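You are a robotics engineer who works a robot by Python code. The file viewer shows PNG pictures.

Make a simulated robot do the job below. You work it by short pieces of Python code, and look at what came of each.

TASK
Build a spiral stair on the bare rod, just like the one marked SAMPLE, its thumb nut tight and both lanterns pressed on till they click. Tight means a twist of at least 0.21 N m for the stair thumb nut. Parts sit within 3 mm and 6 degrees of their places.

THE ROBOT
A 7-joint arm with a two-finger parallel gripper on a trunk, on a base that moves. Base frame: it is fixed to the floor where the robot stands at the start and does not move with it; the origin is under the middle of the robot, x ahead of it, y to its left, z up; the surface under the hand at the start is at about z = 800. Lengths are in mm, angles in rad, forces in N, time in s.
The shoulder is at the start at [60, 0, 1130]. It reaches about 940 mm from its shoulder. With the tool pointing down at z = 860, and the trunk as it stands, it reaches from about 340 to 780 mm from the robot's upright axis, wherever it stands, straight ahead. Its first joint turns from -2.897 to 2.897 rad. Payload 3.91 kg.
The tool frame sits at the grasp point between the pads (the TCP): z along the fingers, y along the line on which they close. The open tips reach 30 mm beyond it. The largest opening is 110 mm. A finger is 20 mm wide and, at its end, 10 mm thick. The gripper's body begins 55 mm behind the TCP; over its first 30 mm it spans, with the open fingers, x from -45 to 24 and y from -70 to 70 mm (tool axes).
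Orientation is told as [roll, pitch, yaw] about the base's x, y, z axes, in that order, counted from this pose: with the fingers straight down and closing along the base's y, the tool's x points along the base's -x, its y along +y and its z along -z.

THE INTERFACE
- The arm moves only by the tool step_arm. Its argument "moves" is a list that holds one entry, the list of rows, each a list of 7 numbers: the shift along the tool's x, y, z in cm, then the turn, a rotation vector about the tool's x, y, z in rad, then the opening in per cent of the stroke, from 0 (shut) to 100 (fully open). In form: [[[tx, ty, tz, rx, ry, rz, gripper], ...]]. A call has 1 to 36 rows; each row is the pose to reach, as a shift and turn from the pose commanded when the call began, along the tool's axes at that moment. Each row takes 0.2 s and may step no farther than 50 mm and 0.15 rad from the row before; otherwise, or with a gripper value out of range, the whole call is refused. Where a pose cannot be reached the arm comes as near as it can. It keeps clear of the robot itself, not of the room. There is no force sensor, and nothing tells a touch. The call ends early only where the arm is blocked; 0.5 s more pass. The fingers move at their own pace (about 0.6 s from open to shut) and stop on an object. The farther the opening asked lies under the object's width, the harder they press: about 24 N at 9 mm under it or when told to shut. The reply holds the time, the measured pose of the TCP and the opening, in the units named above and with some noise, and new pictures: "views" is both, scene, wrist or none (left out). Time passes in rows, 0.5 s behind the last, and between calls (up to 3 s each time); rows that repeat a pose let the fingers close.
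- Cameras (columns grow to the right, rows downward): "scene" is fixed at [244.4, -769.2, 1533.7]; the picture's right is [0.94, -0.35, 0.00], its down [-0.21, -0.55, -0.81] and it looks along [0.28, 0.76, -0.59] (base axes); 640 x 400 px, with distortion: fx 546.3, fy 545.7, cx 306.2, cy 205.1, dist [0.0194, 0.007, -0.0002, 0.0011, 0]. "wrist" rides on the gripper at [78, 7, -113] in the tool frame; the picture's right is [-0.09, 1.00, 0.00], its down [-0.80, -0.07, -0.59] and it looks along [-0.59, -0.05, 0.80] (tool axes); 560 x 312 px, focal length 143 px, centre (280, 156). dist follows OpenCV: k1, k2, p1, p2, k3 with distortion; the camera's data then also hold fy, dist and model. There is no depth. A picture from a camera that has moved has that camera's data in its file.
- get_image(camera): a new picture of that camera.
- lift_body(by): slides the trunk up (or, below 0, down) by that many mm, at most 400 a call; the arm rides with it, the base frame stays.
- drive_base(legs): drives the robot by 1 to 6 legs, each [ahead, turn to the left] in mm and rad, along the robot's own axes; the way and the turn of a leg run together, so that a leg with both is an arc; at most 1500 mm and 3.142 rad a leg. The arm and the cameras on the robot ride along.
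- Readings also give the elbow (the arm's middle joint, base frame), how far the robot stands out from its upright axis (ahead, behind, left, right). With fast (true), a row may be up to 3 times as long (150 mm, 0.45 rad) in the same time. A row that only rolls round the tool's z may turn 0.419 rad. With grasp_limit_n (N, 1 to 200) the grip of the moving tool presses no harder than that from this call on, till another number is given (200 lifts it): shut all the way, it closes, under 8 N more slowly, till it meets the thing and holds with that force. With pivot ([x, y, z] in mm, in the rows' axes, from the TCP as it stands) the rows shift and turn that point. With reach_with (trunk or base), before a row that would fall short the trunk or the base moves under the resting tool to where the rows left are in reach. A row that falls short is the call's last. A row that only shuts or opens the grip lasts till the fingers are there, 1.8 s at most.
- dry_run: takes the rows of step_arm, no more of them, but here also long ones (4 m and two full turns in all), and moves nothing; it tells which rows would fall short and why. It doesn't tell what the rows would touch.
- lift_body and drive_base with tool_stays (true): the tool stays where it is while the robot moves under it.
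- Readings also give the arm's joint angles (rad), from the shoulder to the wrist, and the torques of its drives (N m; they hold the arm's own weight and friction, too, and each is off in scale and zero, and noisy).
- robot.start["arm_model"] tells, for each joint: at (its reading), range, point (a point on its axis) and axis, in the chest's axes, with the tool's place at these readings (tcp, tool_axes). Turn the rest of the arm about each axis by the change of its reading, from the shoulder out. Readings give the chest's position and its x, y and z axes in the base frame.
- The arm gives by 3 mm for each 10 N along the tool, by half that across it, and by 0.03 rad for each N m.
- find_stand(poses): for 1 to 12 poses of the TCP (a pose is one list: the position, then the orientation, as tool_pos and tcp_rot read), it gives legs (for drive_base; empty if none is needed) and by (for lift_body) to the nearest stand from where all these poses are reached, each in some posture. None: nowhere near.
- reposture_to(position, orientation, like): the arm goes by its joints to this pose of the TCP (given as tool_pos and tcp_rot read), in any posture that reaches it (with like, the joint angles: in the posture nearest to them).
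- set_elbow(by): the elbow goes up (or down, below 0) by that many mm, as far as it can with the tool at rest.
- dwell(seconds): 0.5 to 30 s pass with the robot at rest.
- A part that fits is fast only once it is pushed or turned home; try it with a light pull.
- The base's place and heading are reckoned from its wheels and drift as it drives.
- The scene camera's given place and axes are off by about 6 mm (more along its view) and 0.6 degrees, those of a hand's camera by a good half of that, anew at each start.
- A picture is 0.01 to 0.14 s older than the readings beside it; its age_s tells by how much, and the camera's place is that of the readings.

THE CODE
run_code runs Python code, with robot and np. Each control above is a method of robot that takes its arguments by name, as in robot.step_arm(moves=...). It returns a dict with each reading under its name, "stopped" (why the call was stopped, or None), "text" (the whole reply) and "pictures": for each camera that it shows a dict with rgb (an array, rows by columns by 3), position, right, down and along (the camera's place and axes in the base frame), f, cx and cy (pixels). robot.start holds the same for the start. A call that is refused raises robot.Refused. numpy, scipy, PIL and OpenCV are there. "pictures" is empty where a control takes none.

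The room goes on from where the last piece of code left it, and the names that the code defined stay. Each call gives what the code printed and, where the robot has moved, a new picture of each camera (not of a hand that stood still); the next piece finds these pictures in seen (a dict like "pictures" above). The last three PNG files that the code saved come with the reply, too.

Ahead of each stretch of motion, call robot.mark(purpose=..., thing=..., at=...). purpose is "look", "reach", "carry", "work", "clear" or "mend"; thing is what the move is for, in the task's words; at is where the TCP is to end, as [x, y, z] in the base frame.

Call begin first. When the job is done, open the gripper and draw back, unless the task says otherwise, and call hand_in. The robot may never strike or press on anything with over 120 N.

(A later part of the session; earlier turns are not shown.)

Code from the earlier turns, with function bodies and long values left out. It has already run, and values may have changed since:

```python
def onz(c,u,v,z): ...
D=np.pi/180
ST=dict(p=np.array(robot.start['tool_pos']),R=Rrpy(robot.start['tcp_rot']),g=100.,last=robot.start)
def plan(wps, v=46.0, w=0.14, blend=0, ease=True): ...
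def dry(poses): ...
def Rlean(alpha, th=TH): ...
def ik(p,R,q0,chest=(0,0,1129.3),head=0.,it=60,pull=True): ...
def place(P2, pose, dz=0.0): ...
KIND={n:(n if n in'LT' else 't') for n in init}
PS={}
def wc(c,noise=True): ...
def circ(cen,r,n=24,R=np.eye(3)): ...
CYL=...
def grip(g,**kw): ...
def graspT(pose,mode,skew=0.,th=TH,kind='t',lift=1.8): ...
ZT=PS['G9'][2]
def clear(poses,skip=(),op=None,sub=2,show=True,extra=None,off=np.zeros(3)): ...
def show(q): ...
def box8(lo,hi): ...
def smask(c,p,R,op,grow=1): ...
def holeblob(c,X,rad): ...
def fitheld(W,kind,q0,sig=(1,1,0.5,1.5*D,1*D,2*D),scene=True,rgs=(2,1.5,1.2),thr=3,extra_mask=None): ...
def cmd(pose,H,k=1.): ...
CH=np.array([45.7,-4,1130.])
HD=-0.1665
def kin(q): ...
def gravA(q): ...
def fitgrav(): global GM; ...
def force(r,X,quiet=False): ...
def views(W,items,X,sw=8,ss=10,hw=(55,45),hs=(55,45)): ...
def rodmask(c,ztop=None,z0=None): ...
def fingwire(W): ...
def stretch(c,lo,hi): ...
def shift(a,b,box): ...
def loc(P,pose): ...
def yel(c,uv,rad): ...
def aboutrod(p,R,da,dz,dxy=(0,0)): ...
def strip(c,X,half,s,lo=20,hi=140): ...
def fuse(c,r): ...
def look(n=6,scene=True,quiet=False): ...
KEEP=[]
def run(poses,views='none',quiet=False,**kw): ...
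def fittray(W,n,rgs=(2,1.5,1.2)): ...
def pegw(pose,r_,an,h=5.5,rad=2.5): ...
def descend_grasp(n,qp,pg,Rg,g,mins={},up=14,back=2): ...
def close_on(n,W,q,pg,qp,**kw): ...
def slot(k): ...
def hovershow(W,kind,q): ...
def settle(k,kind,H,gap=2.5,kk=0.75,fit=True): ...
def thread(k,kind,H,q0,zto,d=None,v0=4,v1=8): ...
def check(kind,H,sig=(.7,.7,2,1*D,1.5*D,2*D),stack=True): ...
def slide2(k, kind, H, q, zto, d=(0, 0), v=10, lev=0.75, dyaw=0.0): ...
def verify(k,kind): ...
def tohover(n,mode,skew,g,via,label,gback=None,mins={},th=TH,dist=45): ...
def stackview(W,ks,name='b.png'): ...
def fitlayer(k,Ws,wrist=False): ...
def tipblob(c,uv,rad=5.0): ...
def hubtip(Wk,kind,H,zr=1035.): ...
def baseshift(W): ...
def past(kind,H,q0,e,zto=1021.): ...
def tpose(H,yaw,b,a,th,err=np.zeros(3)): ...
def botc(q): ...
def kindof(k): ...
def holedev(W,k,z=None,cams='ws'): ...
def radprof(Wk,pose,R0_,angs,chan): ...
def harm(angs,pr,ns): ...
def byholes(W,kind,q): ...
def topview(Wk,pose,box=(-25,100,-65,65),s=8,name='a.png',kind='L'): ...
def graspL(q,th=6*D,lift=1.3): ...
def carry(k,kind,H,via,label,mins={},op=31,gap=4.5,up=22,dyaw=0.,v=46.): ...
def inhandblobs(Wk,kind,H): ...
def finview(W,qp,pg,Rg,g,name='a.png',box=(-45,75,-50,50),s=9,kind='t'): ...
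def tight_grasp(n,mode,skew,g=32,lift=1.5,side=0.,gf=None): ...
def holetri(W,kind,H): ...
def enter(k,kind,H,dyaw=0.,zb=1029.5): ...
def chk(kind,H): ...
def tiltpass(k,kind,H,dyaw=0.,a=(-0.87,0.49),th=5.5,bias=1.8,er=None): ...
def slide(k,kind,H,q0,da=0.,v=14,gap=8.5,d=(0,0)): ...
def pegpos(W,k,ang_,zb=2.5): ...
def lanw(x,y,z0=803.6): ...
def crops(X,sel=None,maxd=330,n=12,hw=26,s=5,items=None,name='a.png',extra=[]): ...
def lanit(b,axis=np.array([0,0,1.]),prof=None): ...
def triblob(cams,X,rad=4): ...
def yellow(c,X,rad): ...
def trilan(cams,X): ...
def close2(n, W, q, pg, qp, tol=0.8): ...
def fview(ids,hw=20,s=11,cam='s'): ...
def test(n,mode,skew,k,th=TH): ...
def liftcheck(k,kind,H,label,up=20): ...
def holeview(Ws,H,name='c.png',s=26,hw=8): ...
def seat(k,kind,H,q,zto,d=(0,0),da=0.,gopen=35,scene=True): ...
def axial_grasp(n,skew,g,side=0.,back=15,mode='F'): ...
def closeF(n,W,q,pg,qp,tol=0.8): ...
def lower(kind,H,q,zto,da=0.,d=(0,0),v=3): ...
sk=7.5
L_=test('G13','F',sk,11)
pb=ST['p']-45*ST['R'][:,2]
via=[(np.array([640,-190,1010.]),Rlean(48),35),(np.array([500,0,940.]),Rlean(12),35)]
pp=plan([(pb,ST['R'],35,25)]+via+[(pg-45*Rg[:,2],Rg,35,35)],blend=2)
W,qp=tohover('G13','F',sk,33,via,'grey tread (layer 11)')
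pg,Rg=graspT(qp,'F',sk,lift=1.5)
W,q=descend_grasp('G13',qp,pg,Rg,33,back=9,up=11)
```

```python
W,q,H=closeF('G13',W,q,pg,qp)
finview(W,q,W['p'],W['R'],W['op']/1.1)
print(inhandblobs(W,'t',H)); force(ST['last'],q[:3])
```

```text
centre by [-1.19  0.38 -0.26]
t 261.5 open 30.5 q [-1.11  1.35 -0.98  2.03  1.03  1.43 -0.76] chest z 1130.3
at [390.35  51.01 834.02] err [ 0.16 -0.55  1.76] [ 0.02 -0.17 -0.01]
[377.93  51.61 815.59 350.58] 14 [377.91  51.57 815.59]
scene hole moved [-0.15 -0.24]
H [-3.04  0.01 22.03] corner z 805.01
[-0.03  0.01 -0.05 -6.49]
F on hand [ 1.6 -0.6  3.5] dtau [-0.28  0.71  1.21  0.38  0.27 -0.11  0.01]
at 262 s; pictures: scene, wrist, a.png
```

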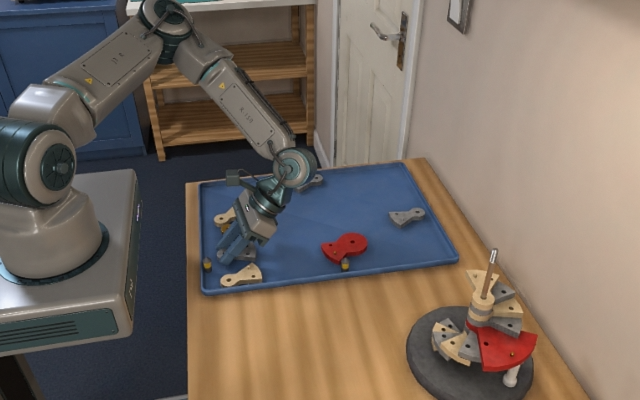

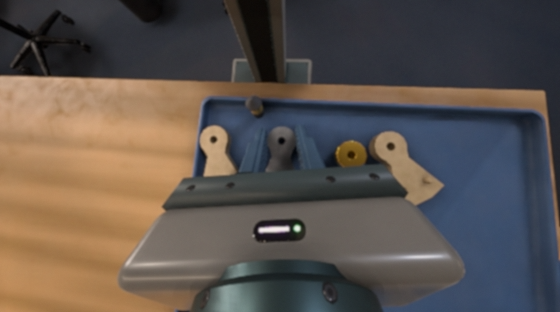

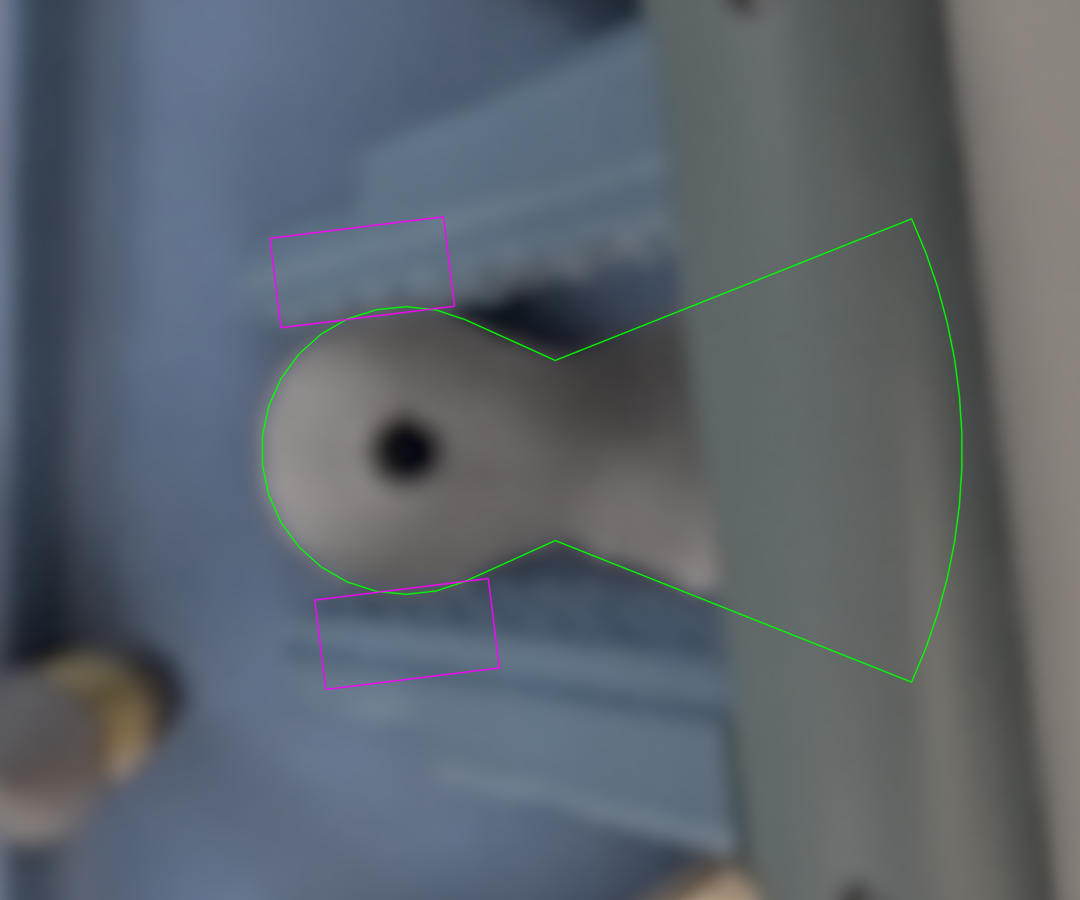

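```python
del PS['G13']; RO=np.array([0,0.3]); k=11
via=[(np.array([470,-20,950.]),Rlean(18),0),(np.array([600,-190,1075.]),Rlean(62),0)]
W,q0=carry(k,'t',H,via,'grey tread (layer 11)',dyaw=-0.5*D)
print(W['op'],inhandblobs(W,'t',H)); holeview([W],H); holetri(W,'t',H)
views(W,[('t',q0)],place(np.array([[20.,0]]),q0)[0])
```

```text
held-rod 21.0 rows 18
clear {'floor': 2.9, 'rod': 12.6, 'lan1': 12.8, 'B14': 13.9}
t 265.5 open 30.5 q [-0.49  1.04 -1.09  1.4   0.27  0.77 -2.08] chest z 1129.9
at [ 688.98 -309.58 1069.87] err [-0.06  1.19  0.53] [ 0.1   0.21 -0.08]
by H [ 689.35 -321.98 1051.41   85.12    0.21   -0.08]
30.5 [ 0.07 -1.68  0.76 -6.89]
px per mm: +x [-21.7   0.9] +y [ 0.7 21.4]
hole off by H: radial -7.32, turn -0.57 deg, droop -6.18 deg [1.4 1.1 3.8 0.5]
at 266 s; pictures: scene, wrist, c.png, a.png, b.png
```

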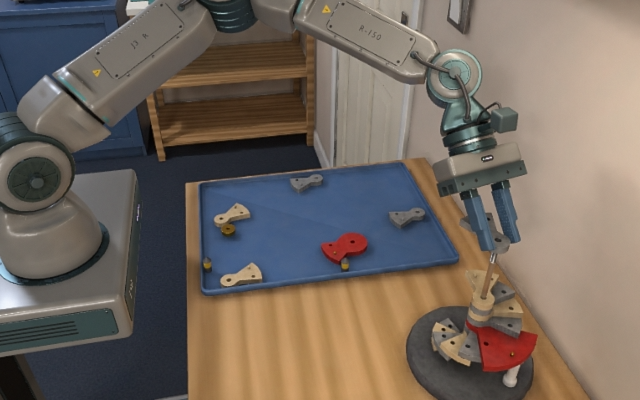

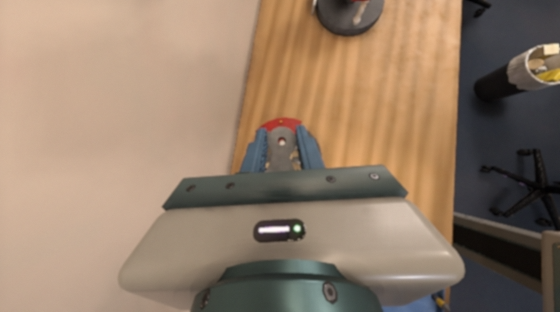

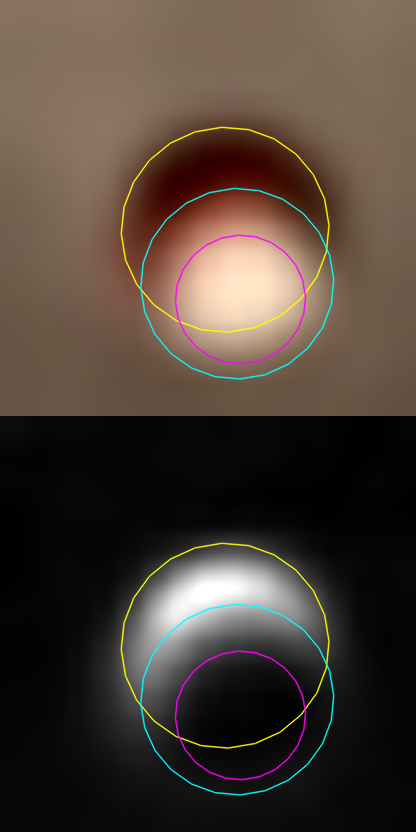

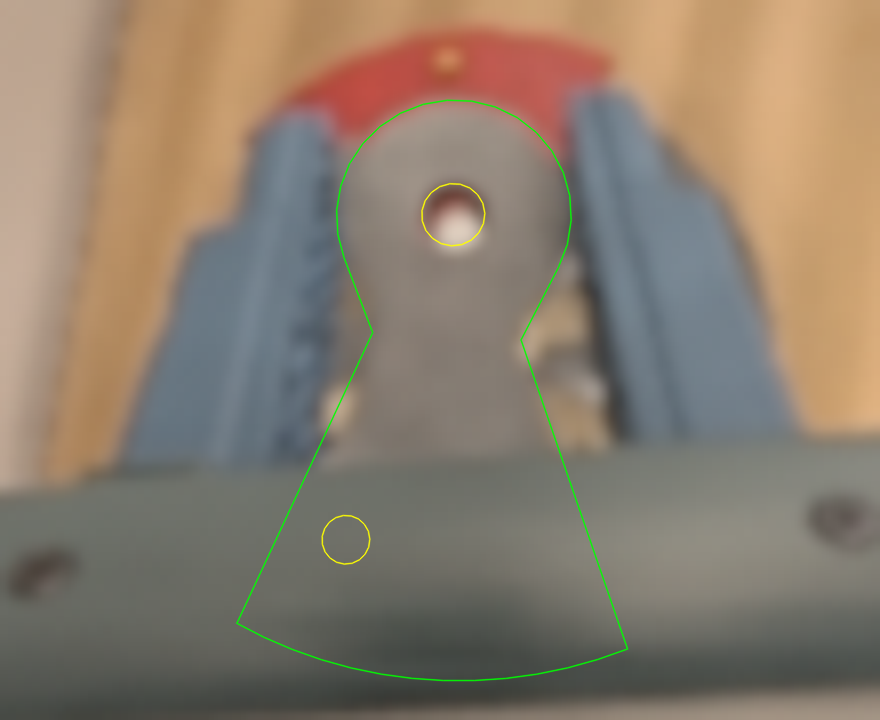

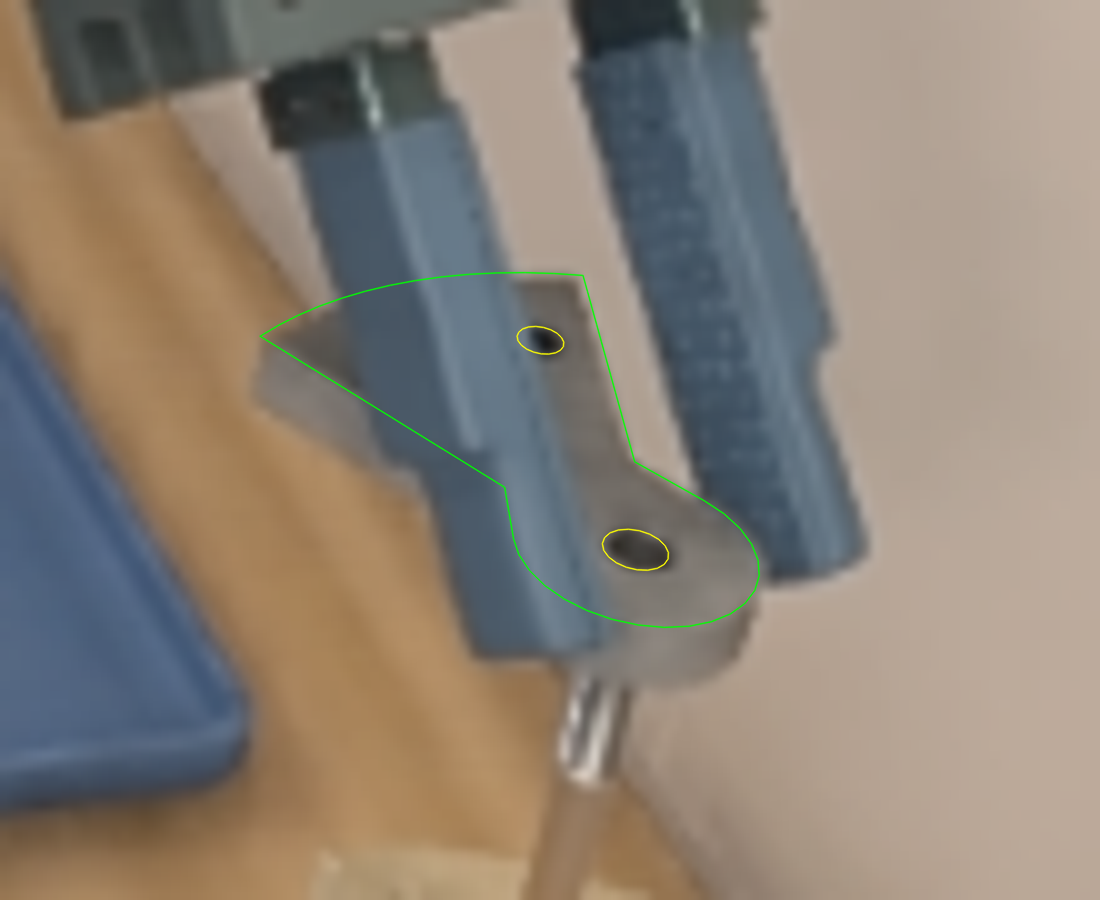

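```python
RO=np.array([0,0.2]); dy=-0.5*D
W,q0,d,F=enter(k,'t',H,dy)
assert abs(botc(q0)[2]-1029.5)<1.5 and F[2]<9
W,q0,d,F=tiltpass(k,'t',H,dy)
views(W,[('t',q0)],place(np.array([[20.,0]]),q0)[0])
```

```text
clear {'rod': 11.2}
t 266.8 open 30.5 q [-0.49  1.06 -1.1   1.4   0.3   0.76 -2.09] chest z 1129.9
at [ 688.98 -310.2  1059.36] err [ 0.03  1.18 -0.02] [ 0.09  0.33 -0.15]
by H [ 689.36 -322.63 1040.92   85.1     0.18   -0.01] bottom [-0.08  0.38 16.92]
F on hand [-0.  -0.5 -0.4] dtau [-0.32 -0.05  0.07 -0.27 -0.02  0.04  0.04]
hole off by H: radial -1.61, turn -3.00 deg, droop -1.96 deg [1.1 0.9 2.9 0.4]
clear {'rod': 7.8}
t 269.1 open 30.5 q [-0.48  1.08 -1.07  1.43  0.3   0.71 -2.07] chest z 1129.9
at [ 688.76 -311.22 1038.48] err [-0.11  0.17  0.88] [-0.16 -0.13  0.23]
by H [ 689.31 -323.7  1020.08   85.43   -0.14    0.15] bottom [-0.06 -0.74 -3.92]
F on hand [-0.4 -0.5 -0.3] dtau [-0.52 -0.48  0.1   0.13  0.07 -0.13  0.07]
hole off by H: radial -7.43, turn 0.04 deg, droop -7.57 deg [1.5 1.2 4.2 0.5]
at 269 s; pictures: scene, wrist, a.png, b.png
```

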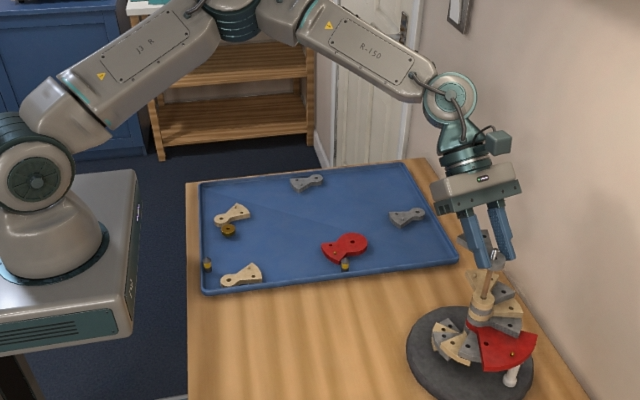

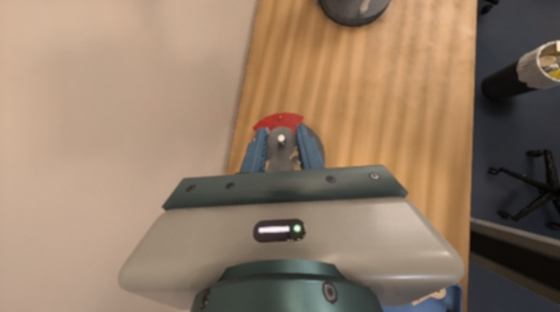

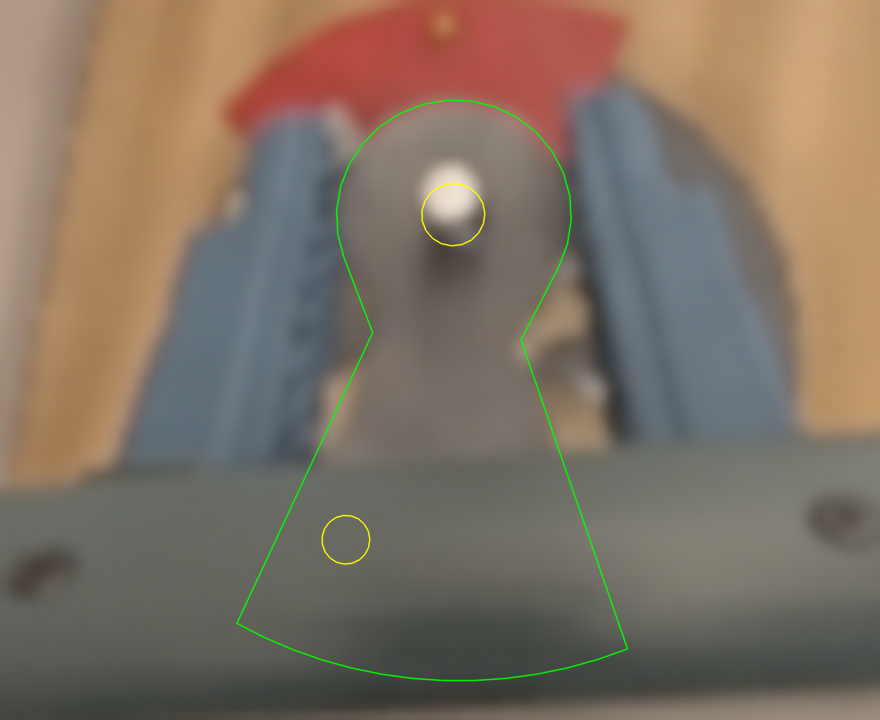

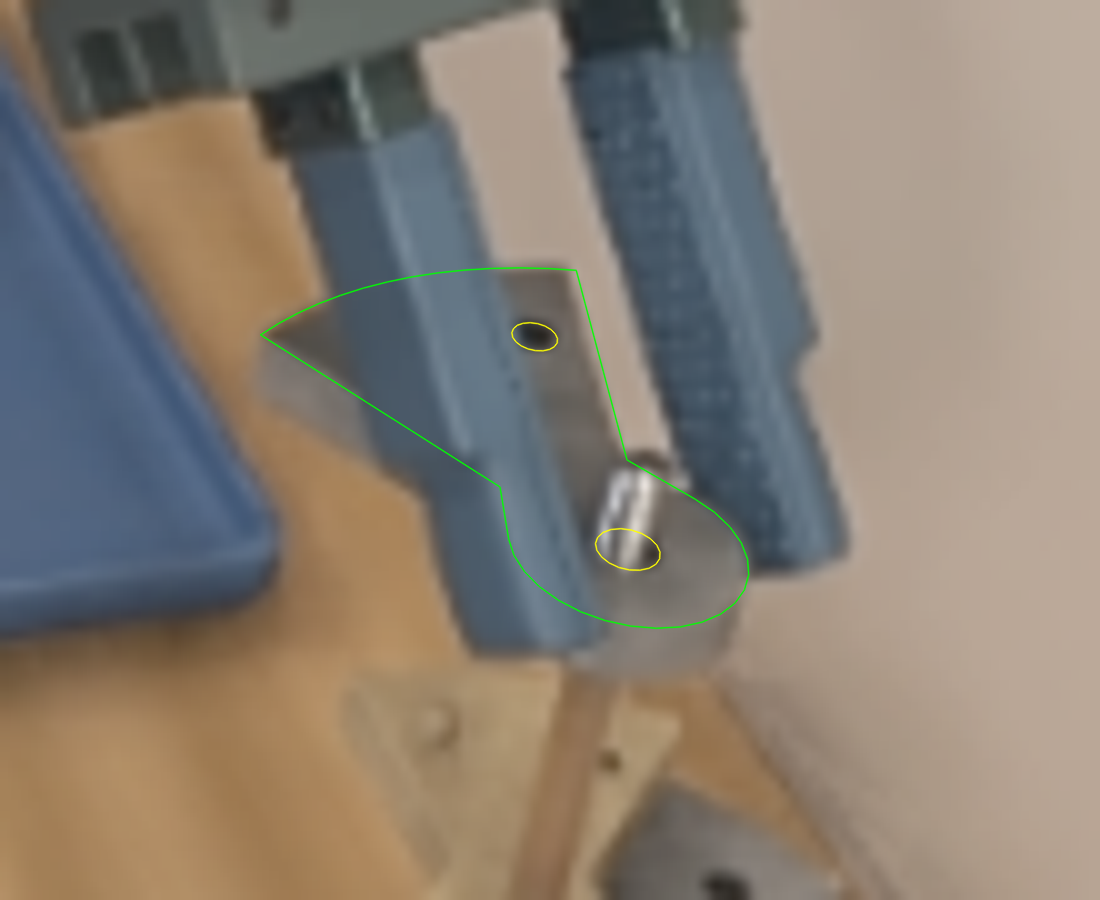

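```python
Wp=W
W,q0=slide(k,'t',H,q0,da=-0.4*D,gap=9,d=(0,0.3))
holedev(Wp,10,slot(10)[2]+0.2,'s'); holedev(Wp,11,1020.1,'s'); holedev(W,11,q0[2],'s')
```

```text
clear {'t10': 10.4, 'rod': 11.1}
t 270.7 open 30.5 q [-0.47  1.17 -1.03  1.44  0.34  0.64 -2.04] chest z 1129.3
at [ 688.87 -310.8   977.46] err [-0.08  0.28 -0.36] [ 0.26 -0.26  0.1 ]
by H [ 689.35 -323.16  958.97   84.9    -0.23   -0.28] bottom [ -0.    -0.1  -65.03]
F on hand [-0.2  0.3  0.2] dtau [ 0.2  -0.35  0.13  0.05  0.03 -0.04  0.  ]
hole off by H: radial -3.39, turn -1.50 deg, droop -3.25 deg [1.4 1.1 3.9 0.5]
hole 11 dev,r (wrist; scene) [-2.45 42.22 -0.43 46.08]
hole 10 dev,r (wrist; scene) [-2.11 46.25]
hole 11 dev,r (wrist; scene) [-0.73 45.6 ]
hole 11 dev,r (wrist; scene) [-0.43 46.08]
at 271 s; pictures: scene, wrist, a.png, b.png
```

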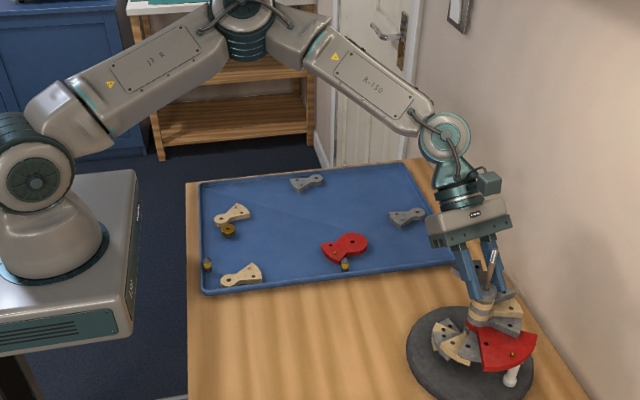

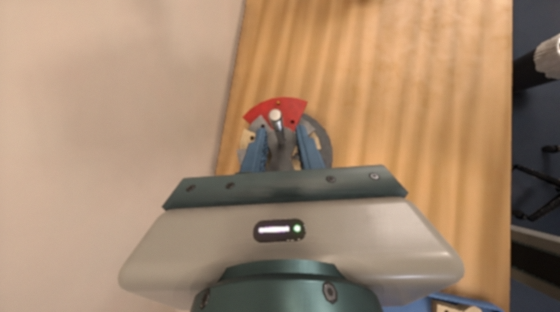

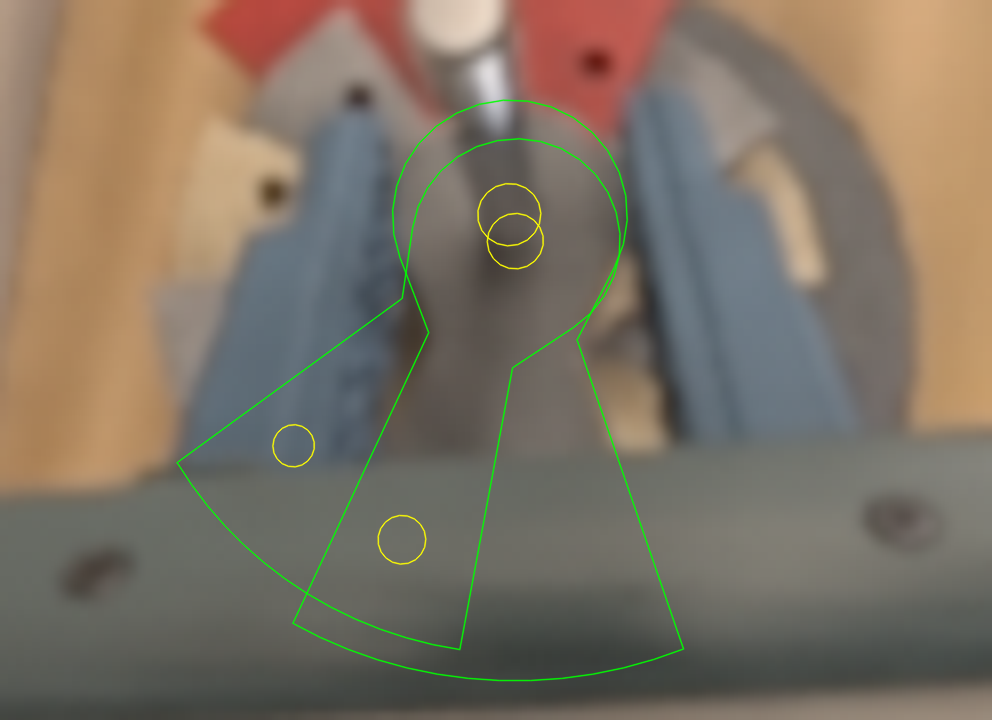

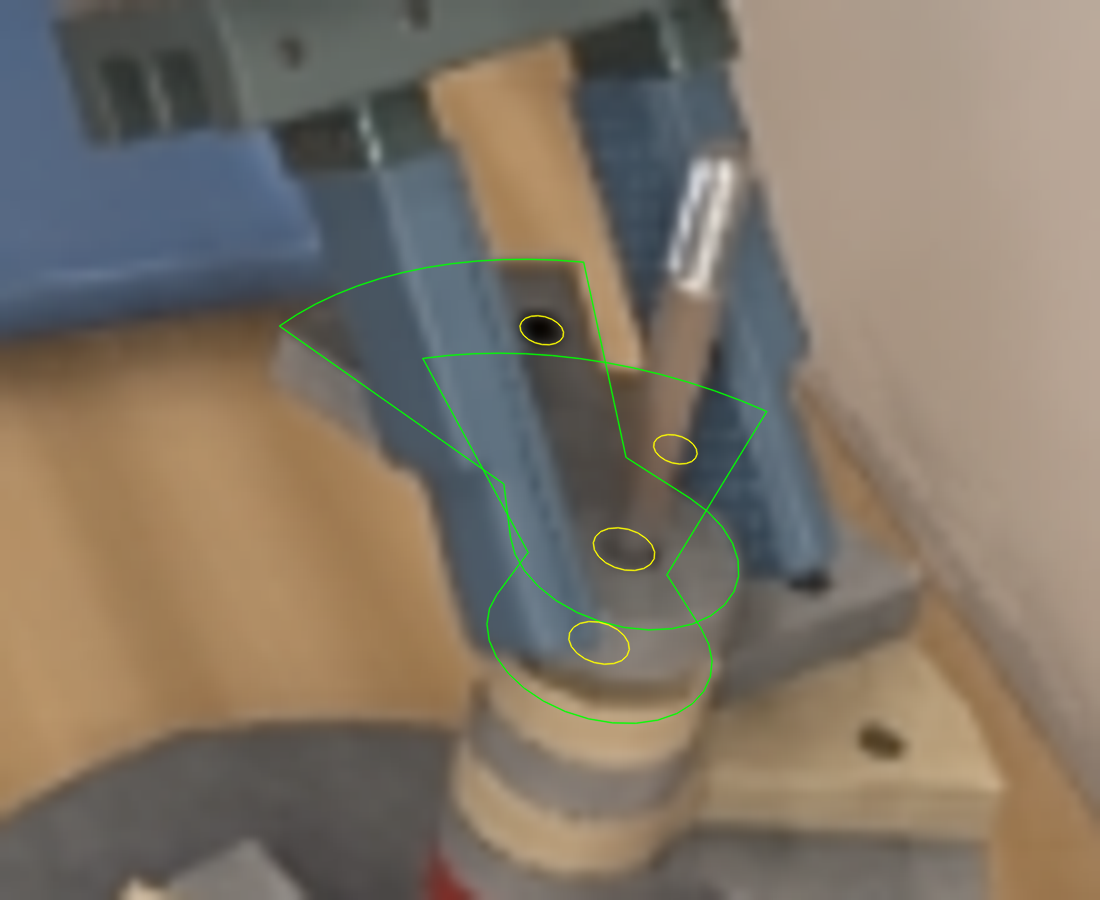

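```python
W,q0,F=lower('t',H,q0,slot(k)[2]+2.0,da=-0.8*D)
holedev(W,11,q0[2],'s'); views(W,[('t',q0)],place(np.array([[20.,0]]),q0)[0],hw=(62,45),hs=(45,35),ss=13)
```

```text
t 271.6 open 30.5 q [-0.47  1.19 -1.03  1.42  0.35  0.66 -2.02] chest z 1129.3
at [ 689.38 -309.95  973.68] err [0.26 1.13 1.53] [ 0.16 -0.13 -0.19]
by H [ 689.58 -322.34  955.21   83.81   -0.12   -0.17]
F on hand [-0.7 -0.6 -0.1] dtau [-0.52 -0.05  0.17 -0.6   0.08 -0.05  0.07]
hole 11 dev,r (wrist; scene) [-0.76 46.15]
at 272 s; pictures: scene, wrist, a.png, b.png
```

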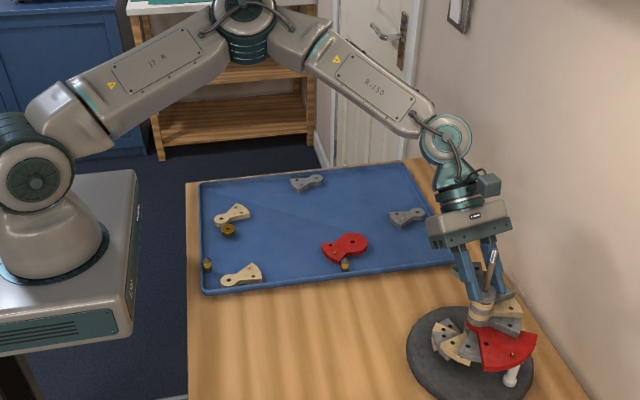

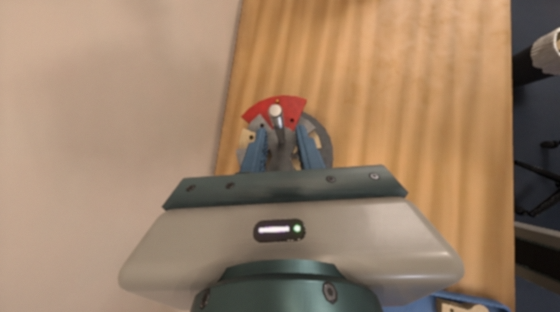

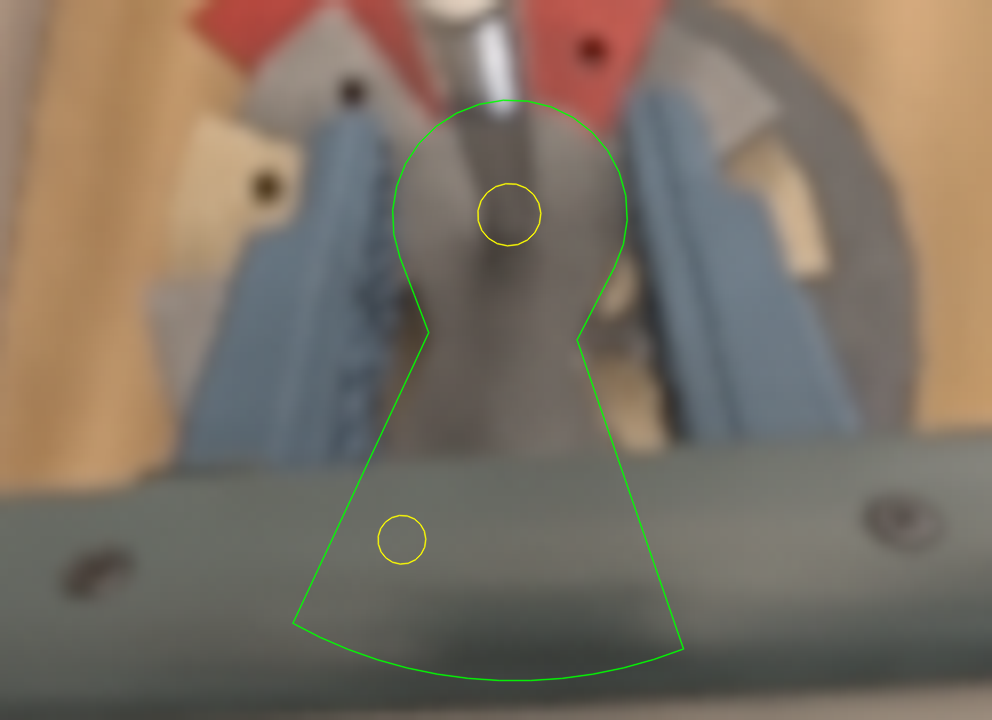

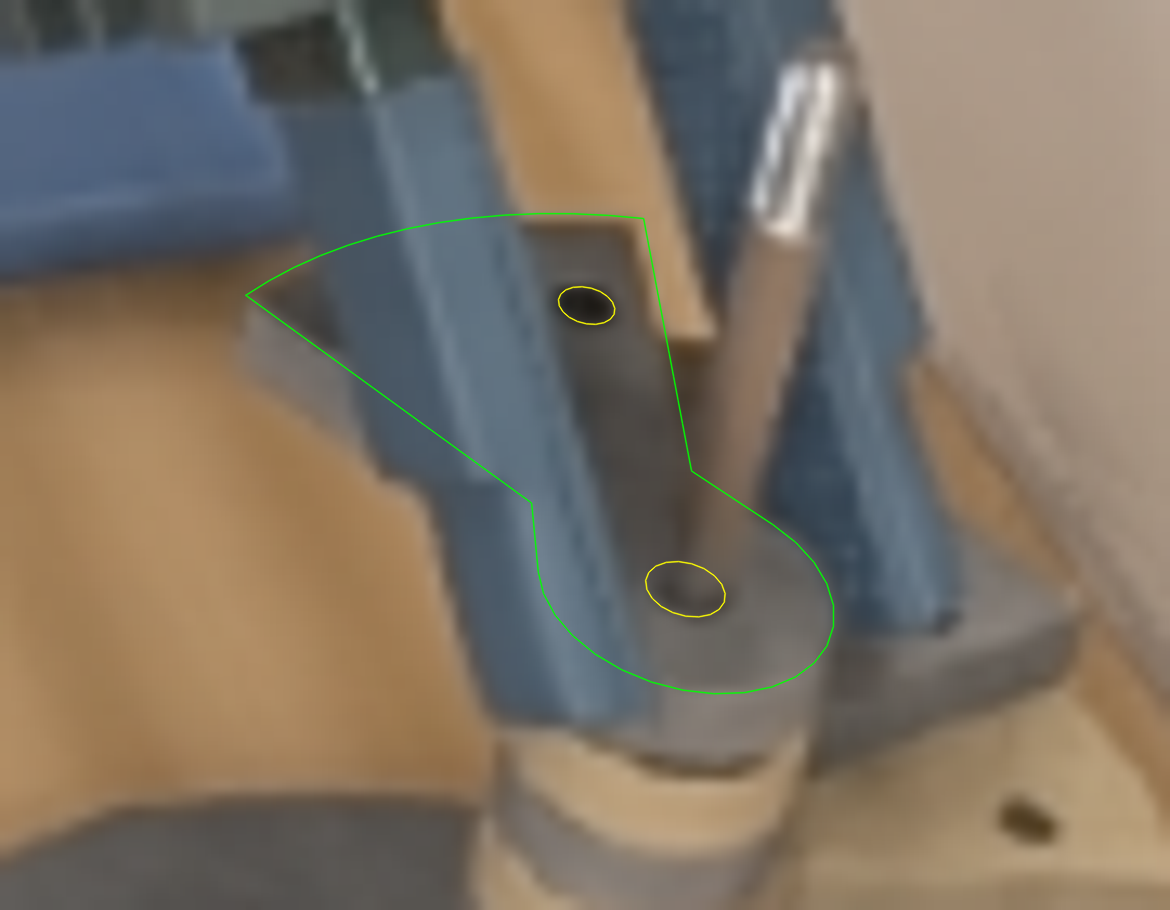

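```python
W,q0,F=lower('t',H,q0,slot(k)[2]+1.8)
holedev(W,11,q0[2],'s'); views(W,[('t',q0)],place(np.array([[20.,0]]),q0)[0],hw=(62,45),hs=(45,35),ss=13)
```

```text
t 272.2 open 30.5 q [-0.47  1.19 -1.03  1.42  0.35  0.65 -2.01] chest z 1129.3
at [ 689.14 -309.91  971.29] err [0.01 1.17 1.25] [ 0.17 -0.13 -0.13]
by H [ 689.35 -322.3   952.82   83.87   -0.12   -0.18]
F on hand [-0.  -0.9 -0.6] dtau [-0.63  0.09 -0.   -0.42  0.02  0.06  0.06]
hole 11 dev,r (wrist; scene) [-1.02 46.72]
at 272 s; pictures: scene, wrist, a.png, b.png
```

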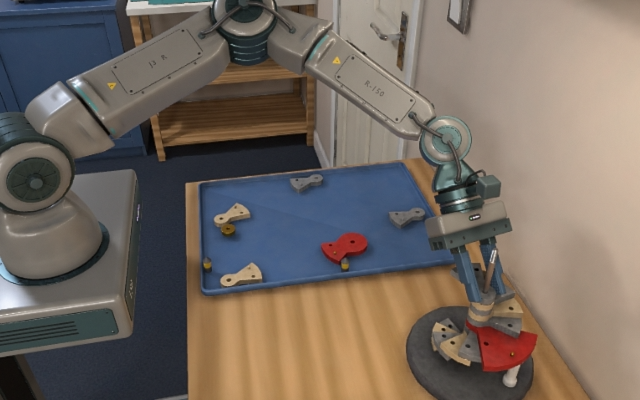

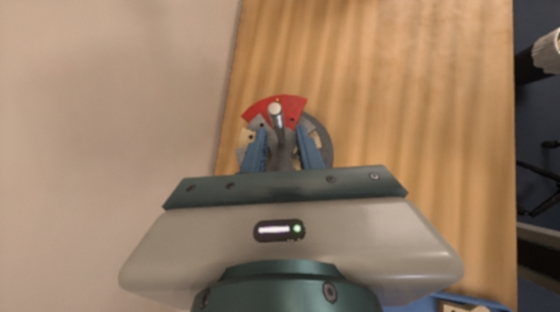

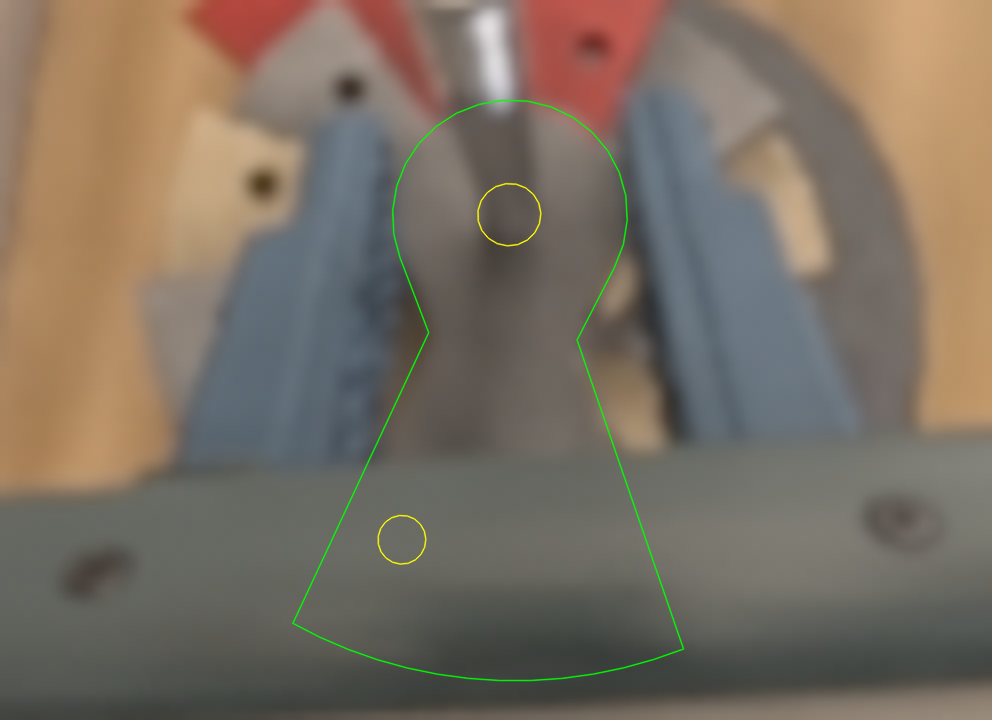

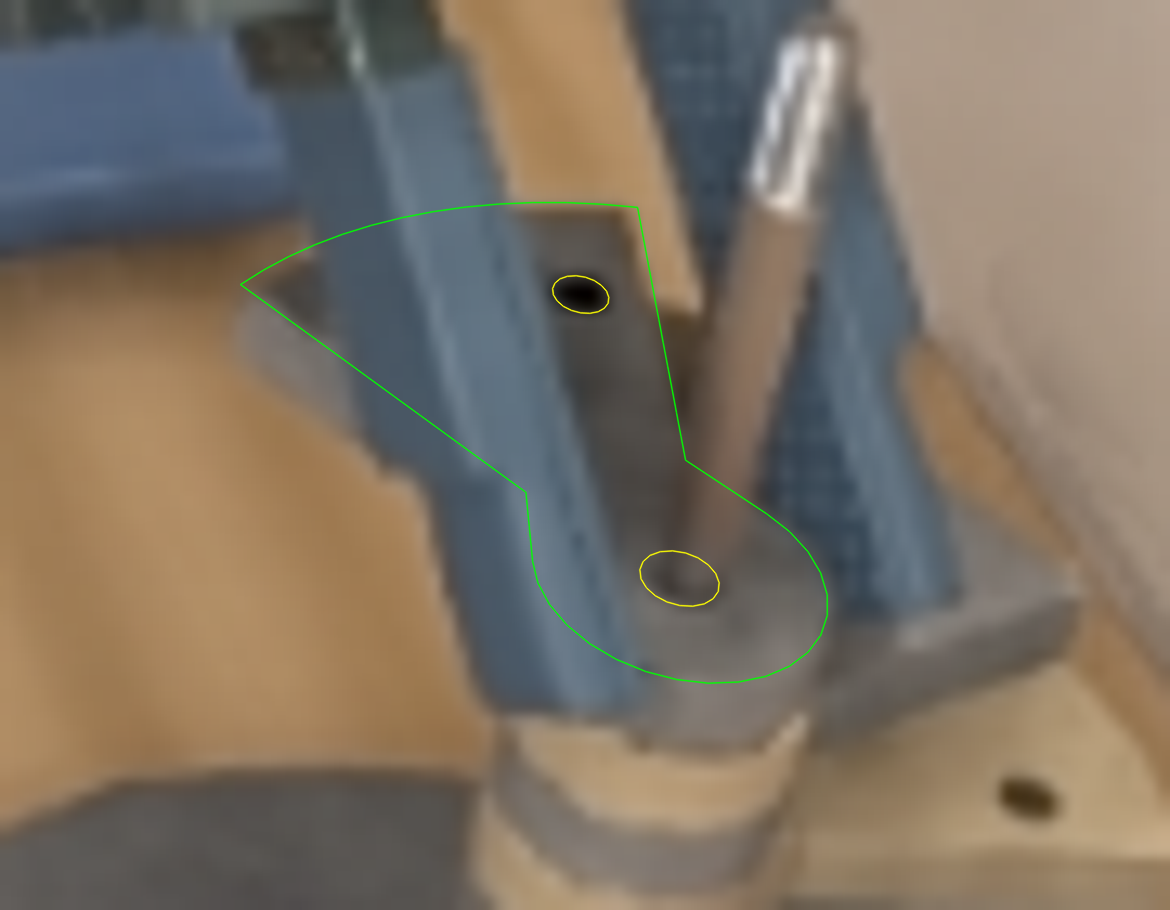

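```python
robot.mark(purpose='clear',thing='grey tread (layer 11)',at=list(map(float,ST['p']-45*ST['R'][:,2])))
r=grip(35); W=look(8); PS['t11']=slot(11); KIND['t11']='t'
holedev(W,11,slot(11)[2]+0.2,'s'); views(W,[('t',slot(11))],place(np.array([[20.,0]]),slot(11))[0],hw=(62,45),hs=(45,35),ss=13)
for Wk in KEEP[-12:]:
    if np.hypot(*(Wk['p'][:2]-[400,50]))<60:
        c=wc(Wk); A=onz(c,*holeblob(c,np.r_[401.45,120.3,819.1],4.5),819.1); qq=fittray(Wk,'B12'); print(A.round(2),np.hypot(*(A[:2]-qq[:2])).round(2))
crops(np.r_[400,135,816],sel=[len(KEEP)-9,len(KEEP)-8],hw=28,s=8,items=[circ(np.r_[401.0,120,819.1],15.3),circ(np.r_[401.0,120,809.1],15.3),('t',np.r_[397.9,163.6,ZT,20*D])],name='c.png')
```

```text
t 272.7 open 38.5 q [-0.47  1.19 -1.03  1.42  0.35  0.65 -2.01] chest z 1129.3
at [ 689.34 -309.98  971.26] err [0.22 1.1  1.22] [ 0.1  -0.13 -0.14]
hole 11 dev,r (wrist; scene) [-0.63 45.76]
B12 [397.57 163.86 815.59  19.91] moved [-1.03 -0.27  0.   -0.11] 0.15 60
[401.66 121.18 819.1 ] 42.87
B12 [397.72 163.45 815.59  19.74] moved [-0.88 -0.67  0.   -0.28] 0.15 52
[401.71 120.71 819.1 ] 42.92
B12 [397.8  163.53 815.59  19.72] moved [-0.81 -0.59  0.   -0.3 ] 0.12 49
[401.9  120.89 819.1 ] 42.83
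[(120, 173), (119, 173)]
at 273 s; pictures: scene, wrist, a.png, b.png, c.png
```

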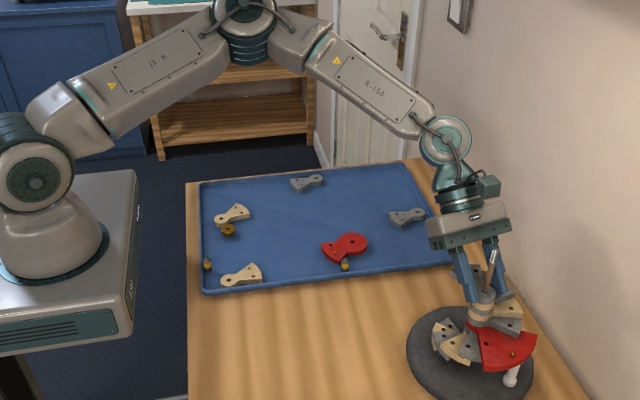

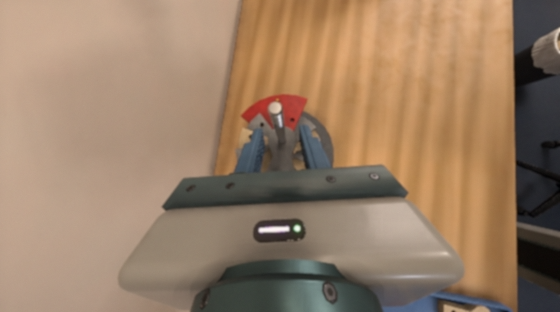

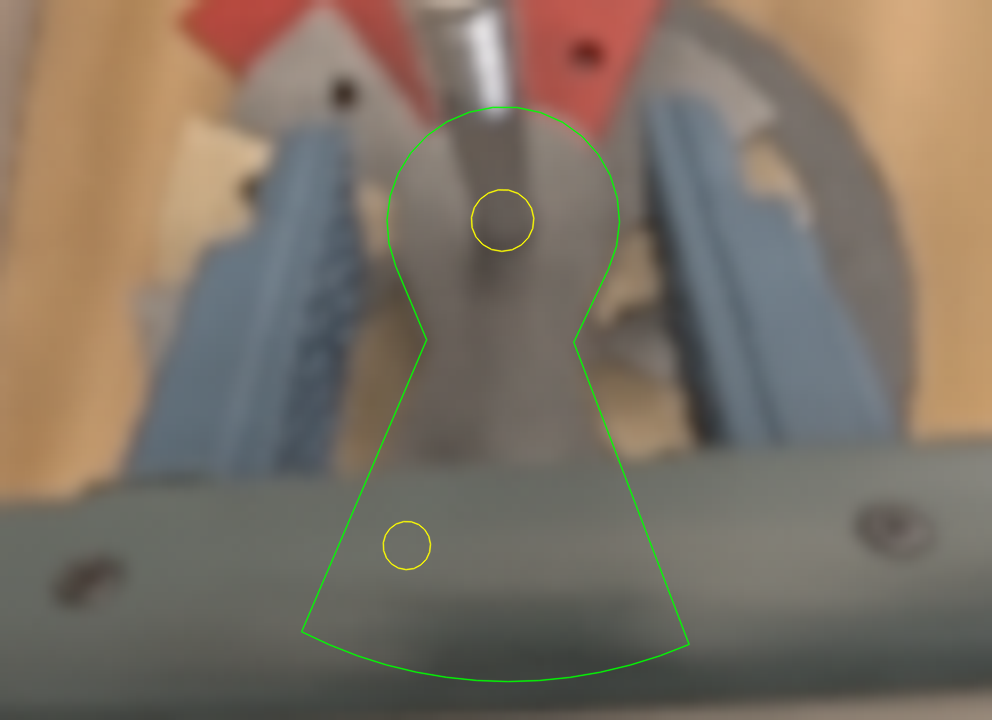

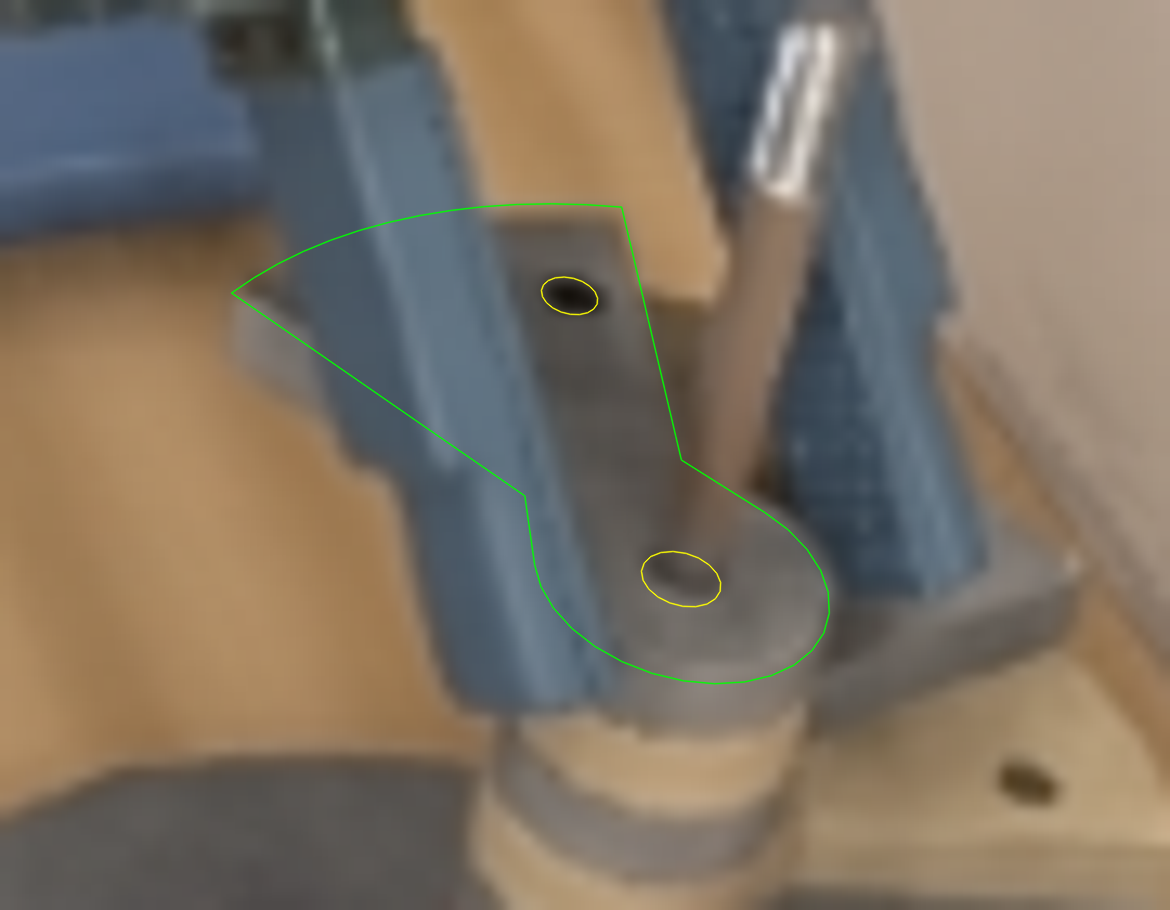

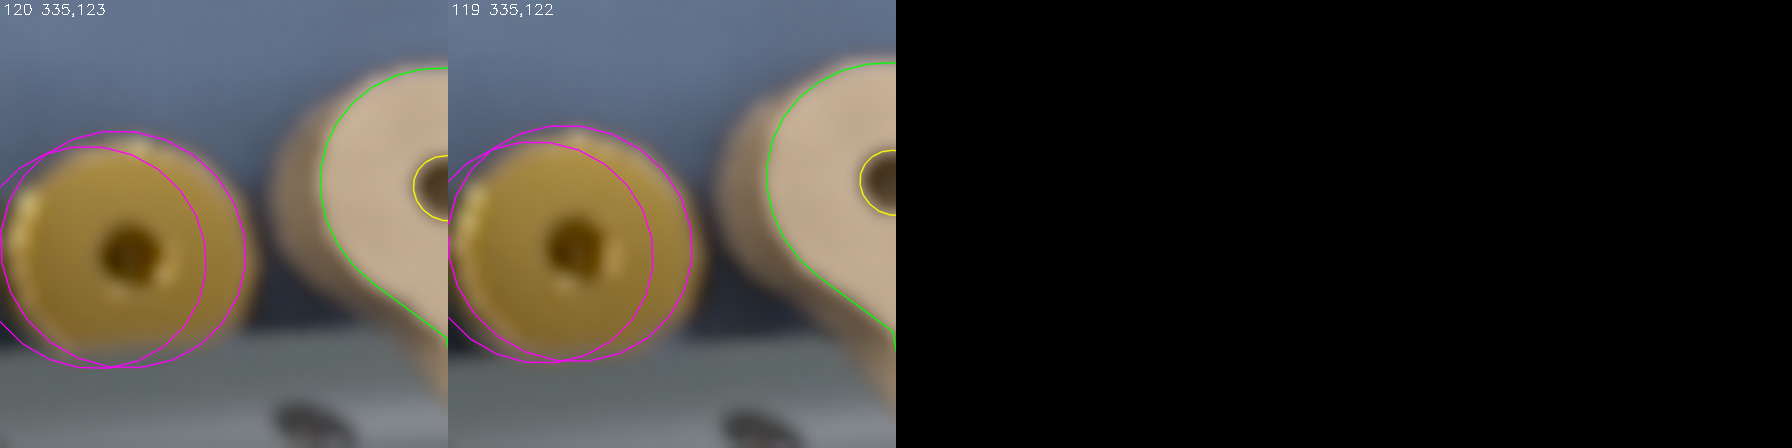

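```python
CYL['nut']=(401.8,120.8,15.3,819.3); PS['B12']=np.r_[397.75,163.55,ZT,19.9*D]; sk=-7.5
via=[(np.array([630,-160,1010.]),Rlean(68),35),(np.array([500,80,940.]),Rlean(26),33)]
W,qp=tohover('B12','F',sk,32,via,'wooden tread (layer 12)',dist=36)
stackview(W,[9,10,11]); fitlayer(11,[W]); holedev(W,11,slot(11)[2]+0.2,'s'); byholes(W,'t',qp)
c=wc(W); A=onz(c,*holeblob(c,np.r_[401.8,120.8,819.1],4.5),819.1); print(A)
```

```text
clear {'t11': 3.2, 't10': 6.0, 'rod': 15.1, 't9': 17.4, 'B12': 17.8}
t 276.8 open 35.7 q [-1.31  1.33 -1.01  1.77  0.95  1.57 -0.58] chest z 1129.7
at [432.61 172.24 859.84] err [-1.02  0.8  -1.28] [-0.01 -0.16  0.03]
B12 [397.66 163.67 815.59  20.66] moved [-0.09  0.12  0.    0.76] 0.15 34
scene: layer 11 dz 1.35 dyaw 0.82 0.44 68
layer 11 hub off [1.59 0.25] dyaw 1.66 peg r 45.94 peg dev -0.35 0.38 71
hole 11 dev,r (wrist; scene) [-0.55 45.88]
by holes [397.73 163.66 815.59] 20.32 r 46.03
[402.14436887 121.48947259 819.1       ]
at 277 s; pictures: scene, wrist, a.png, b.png
```

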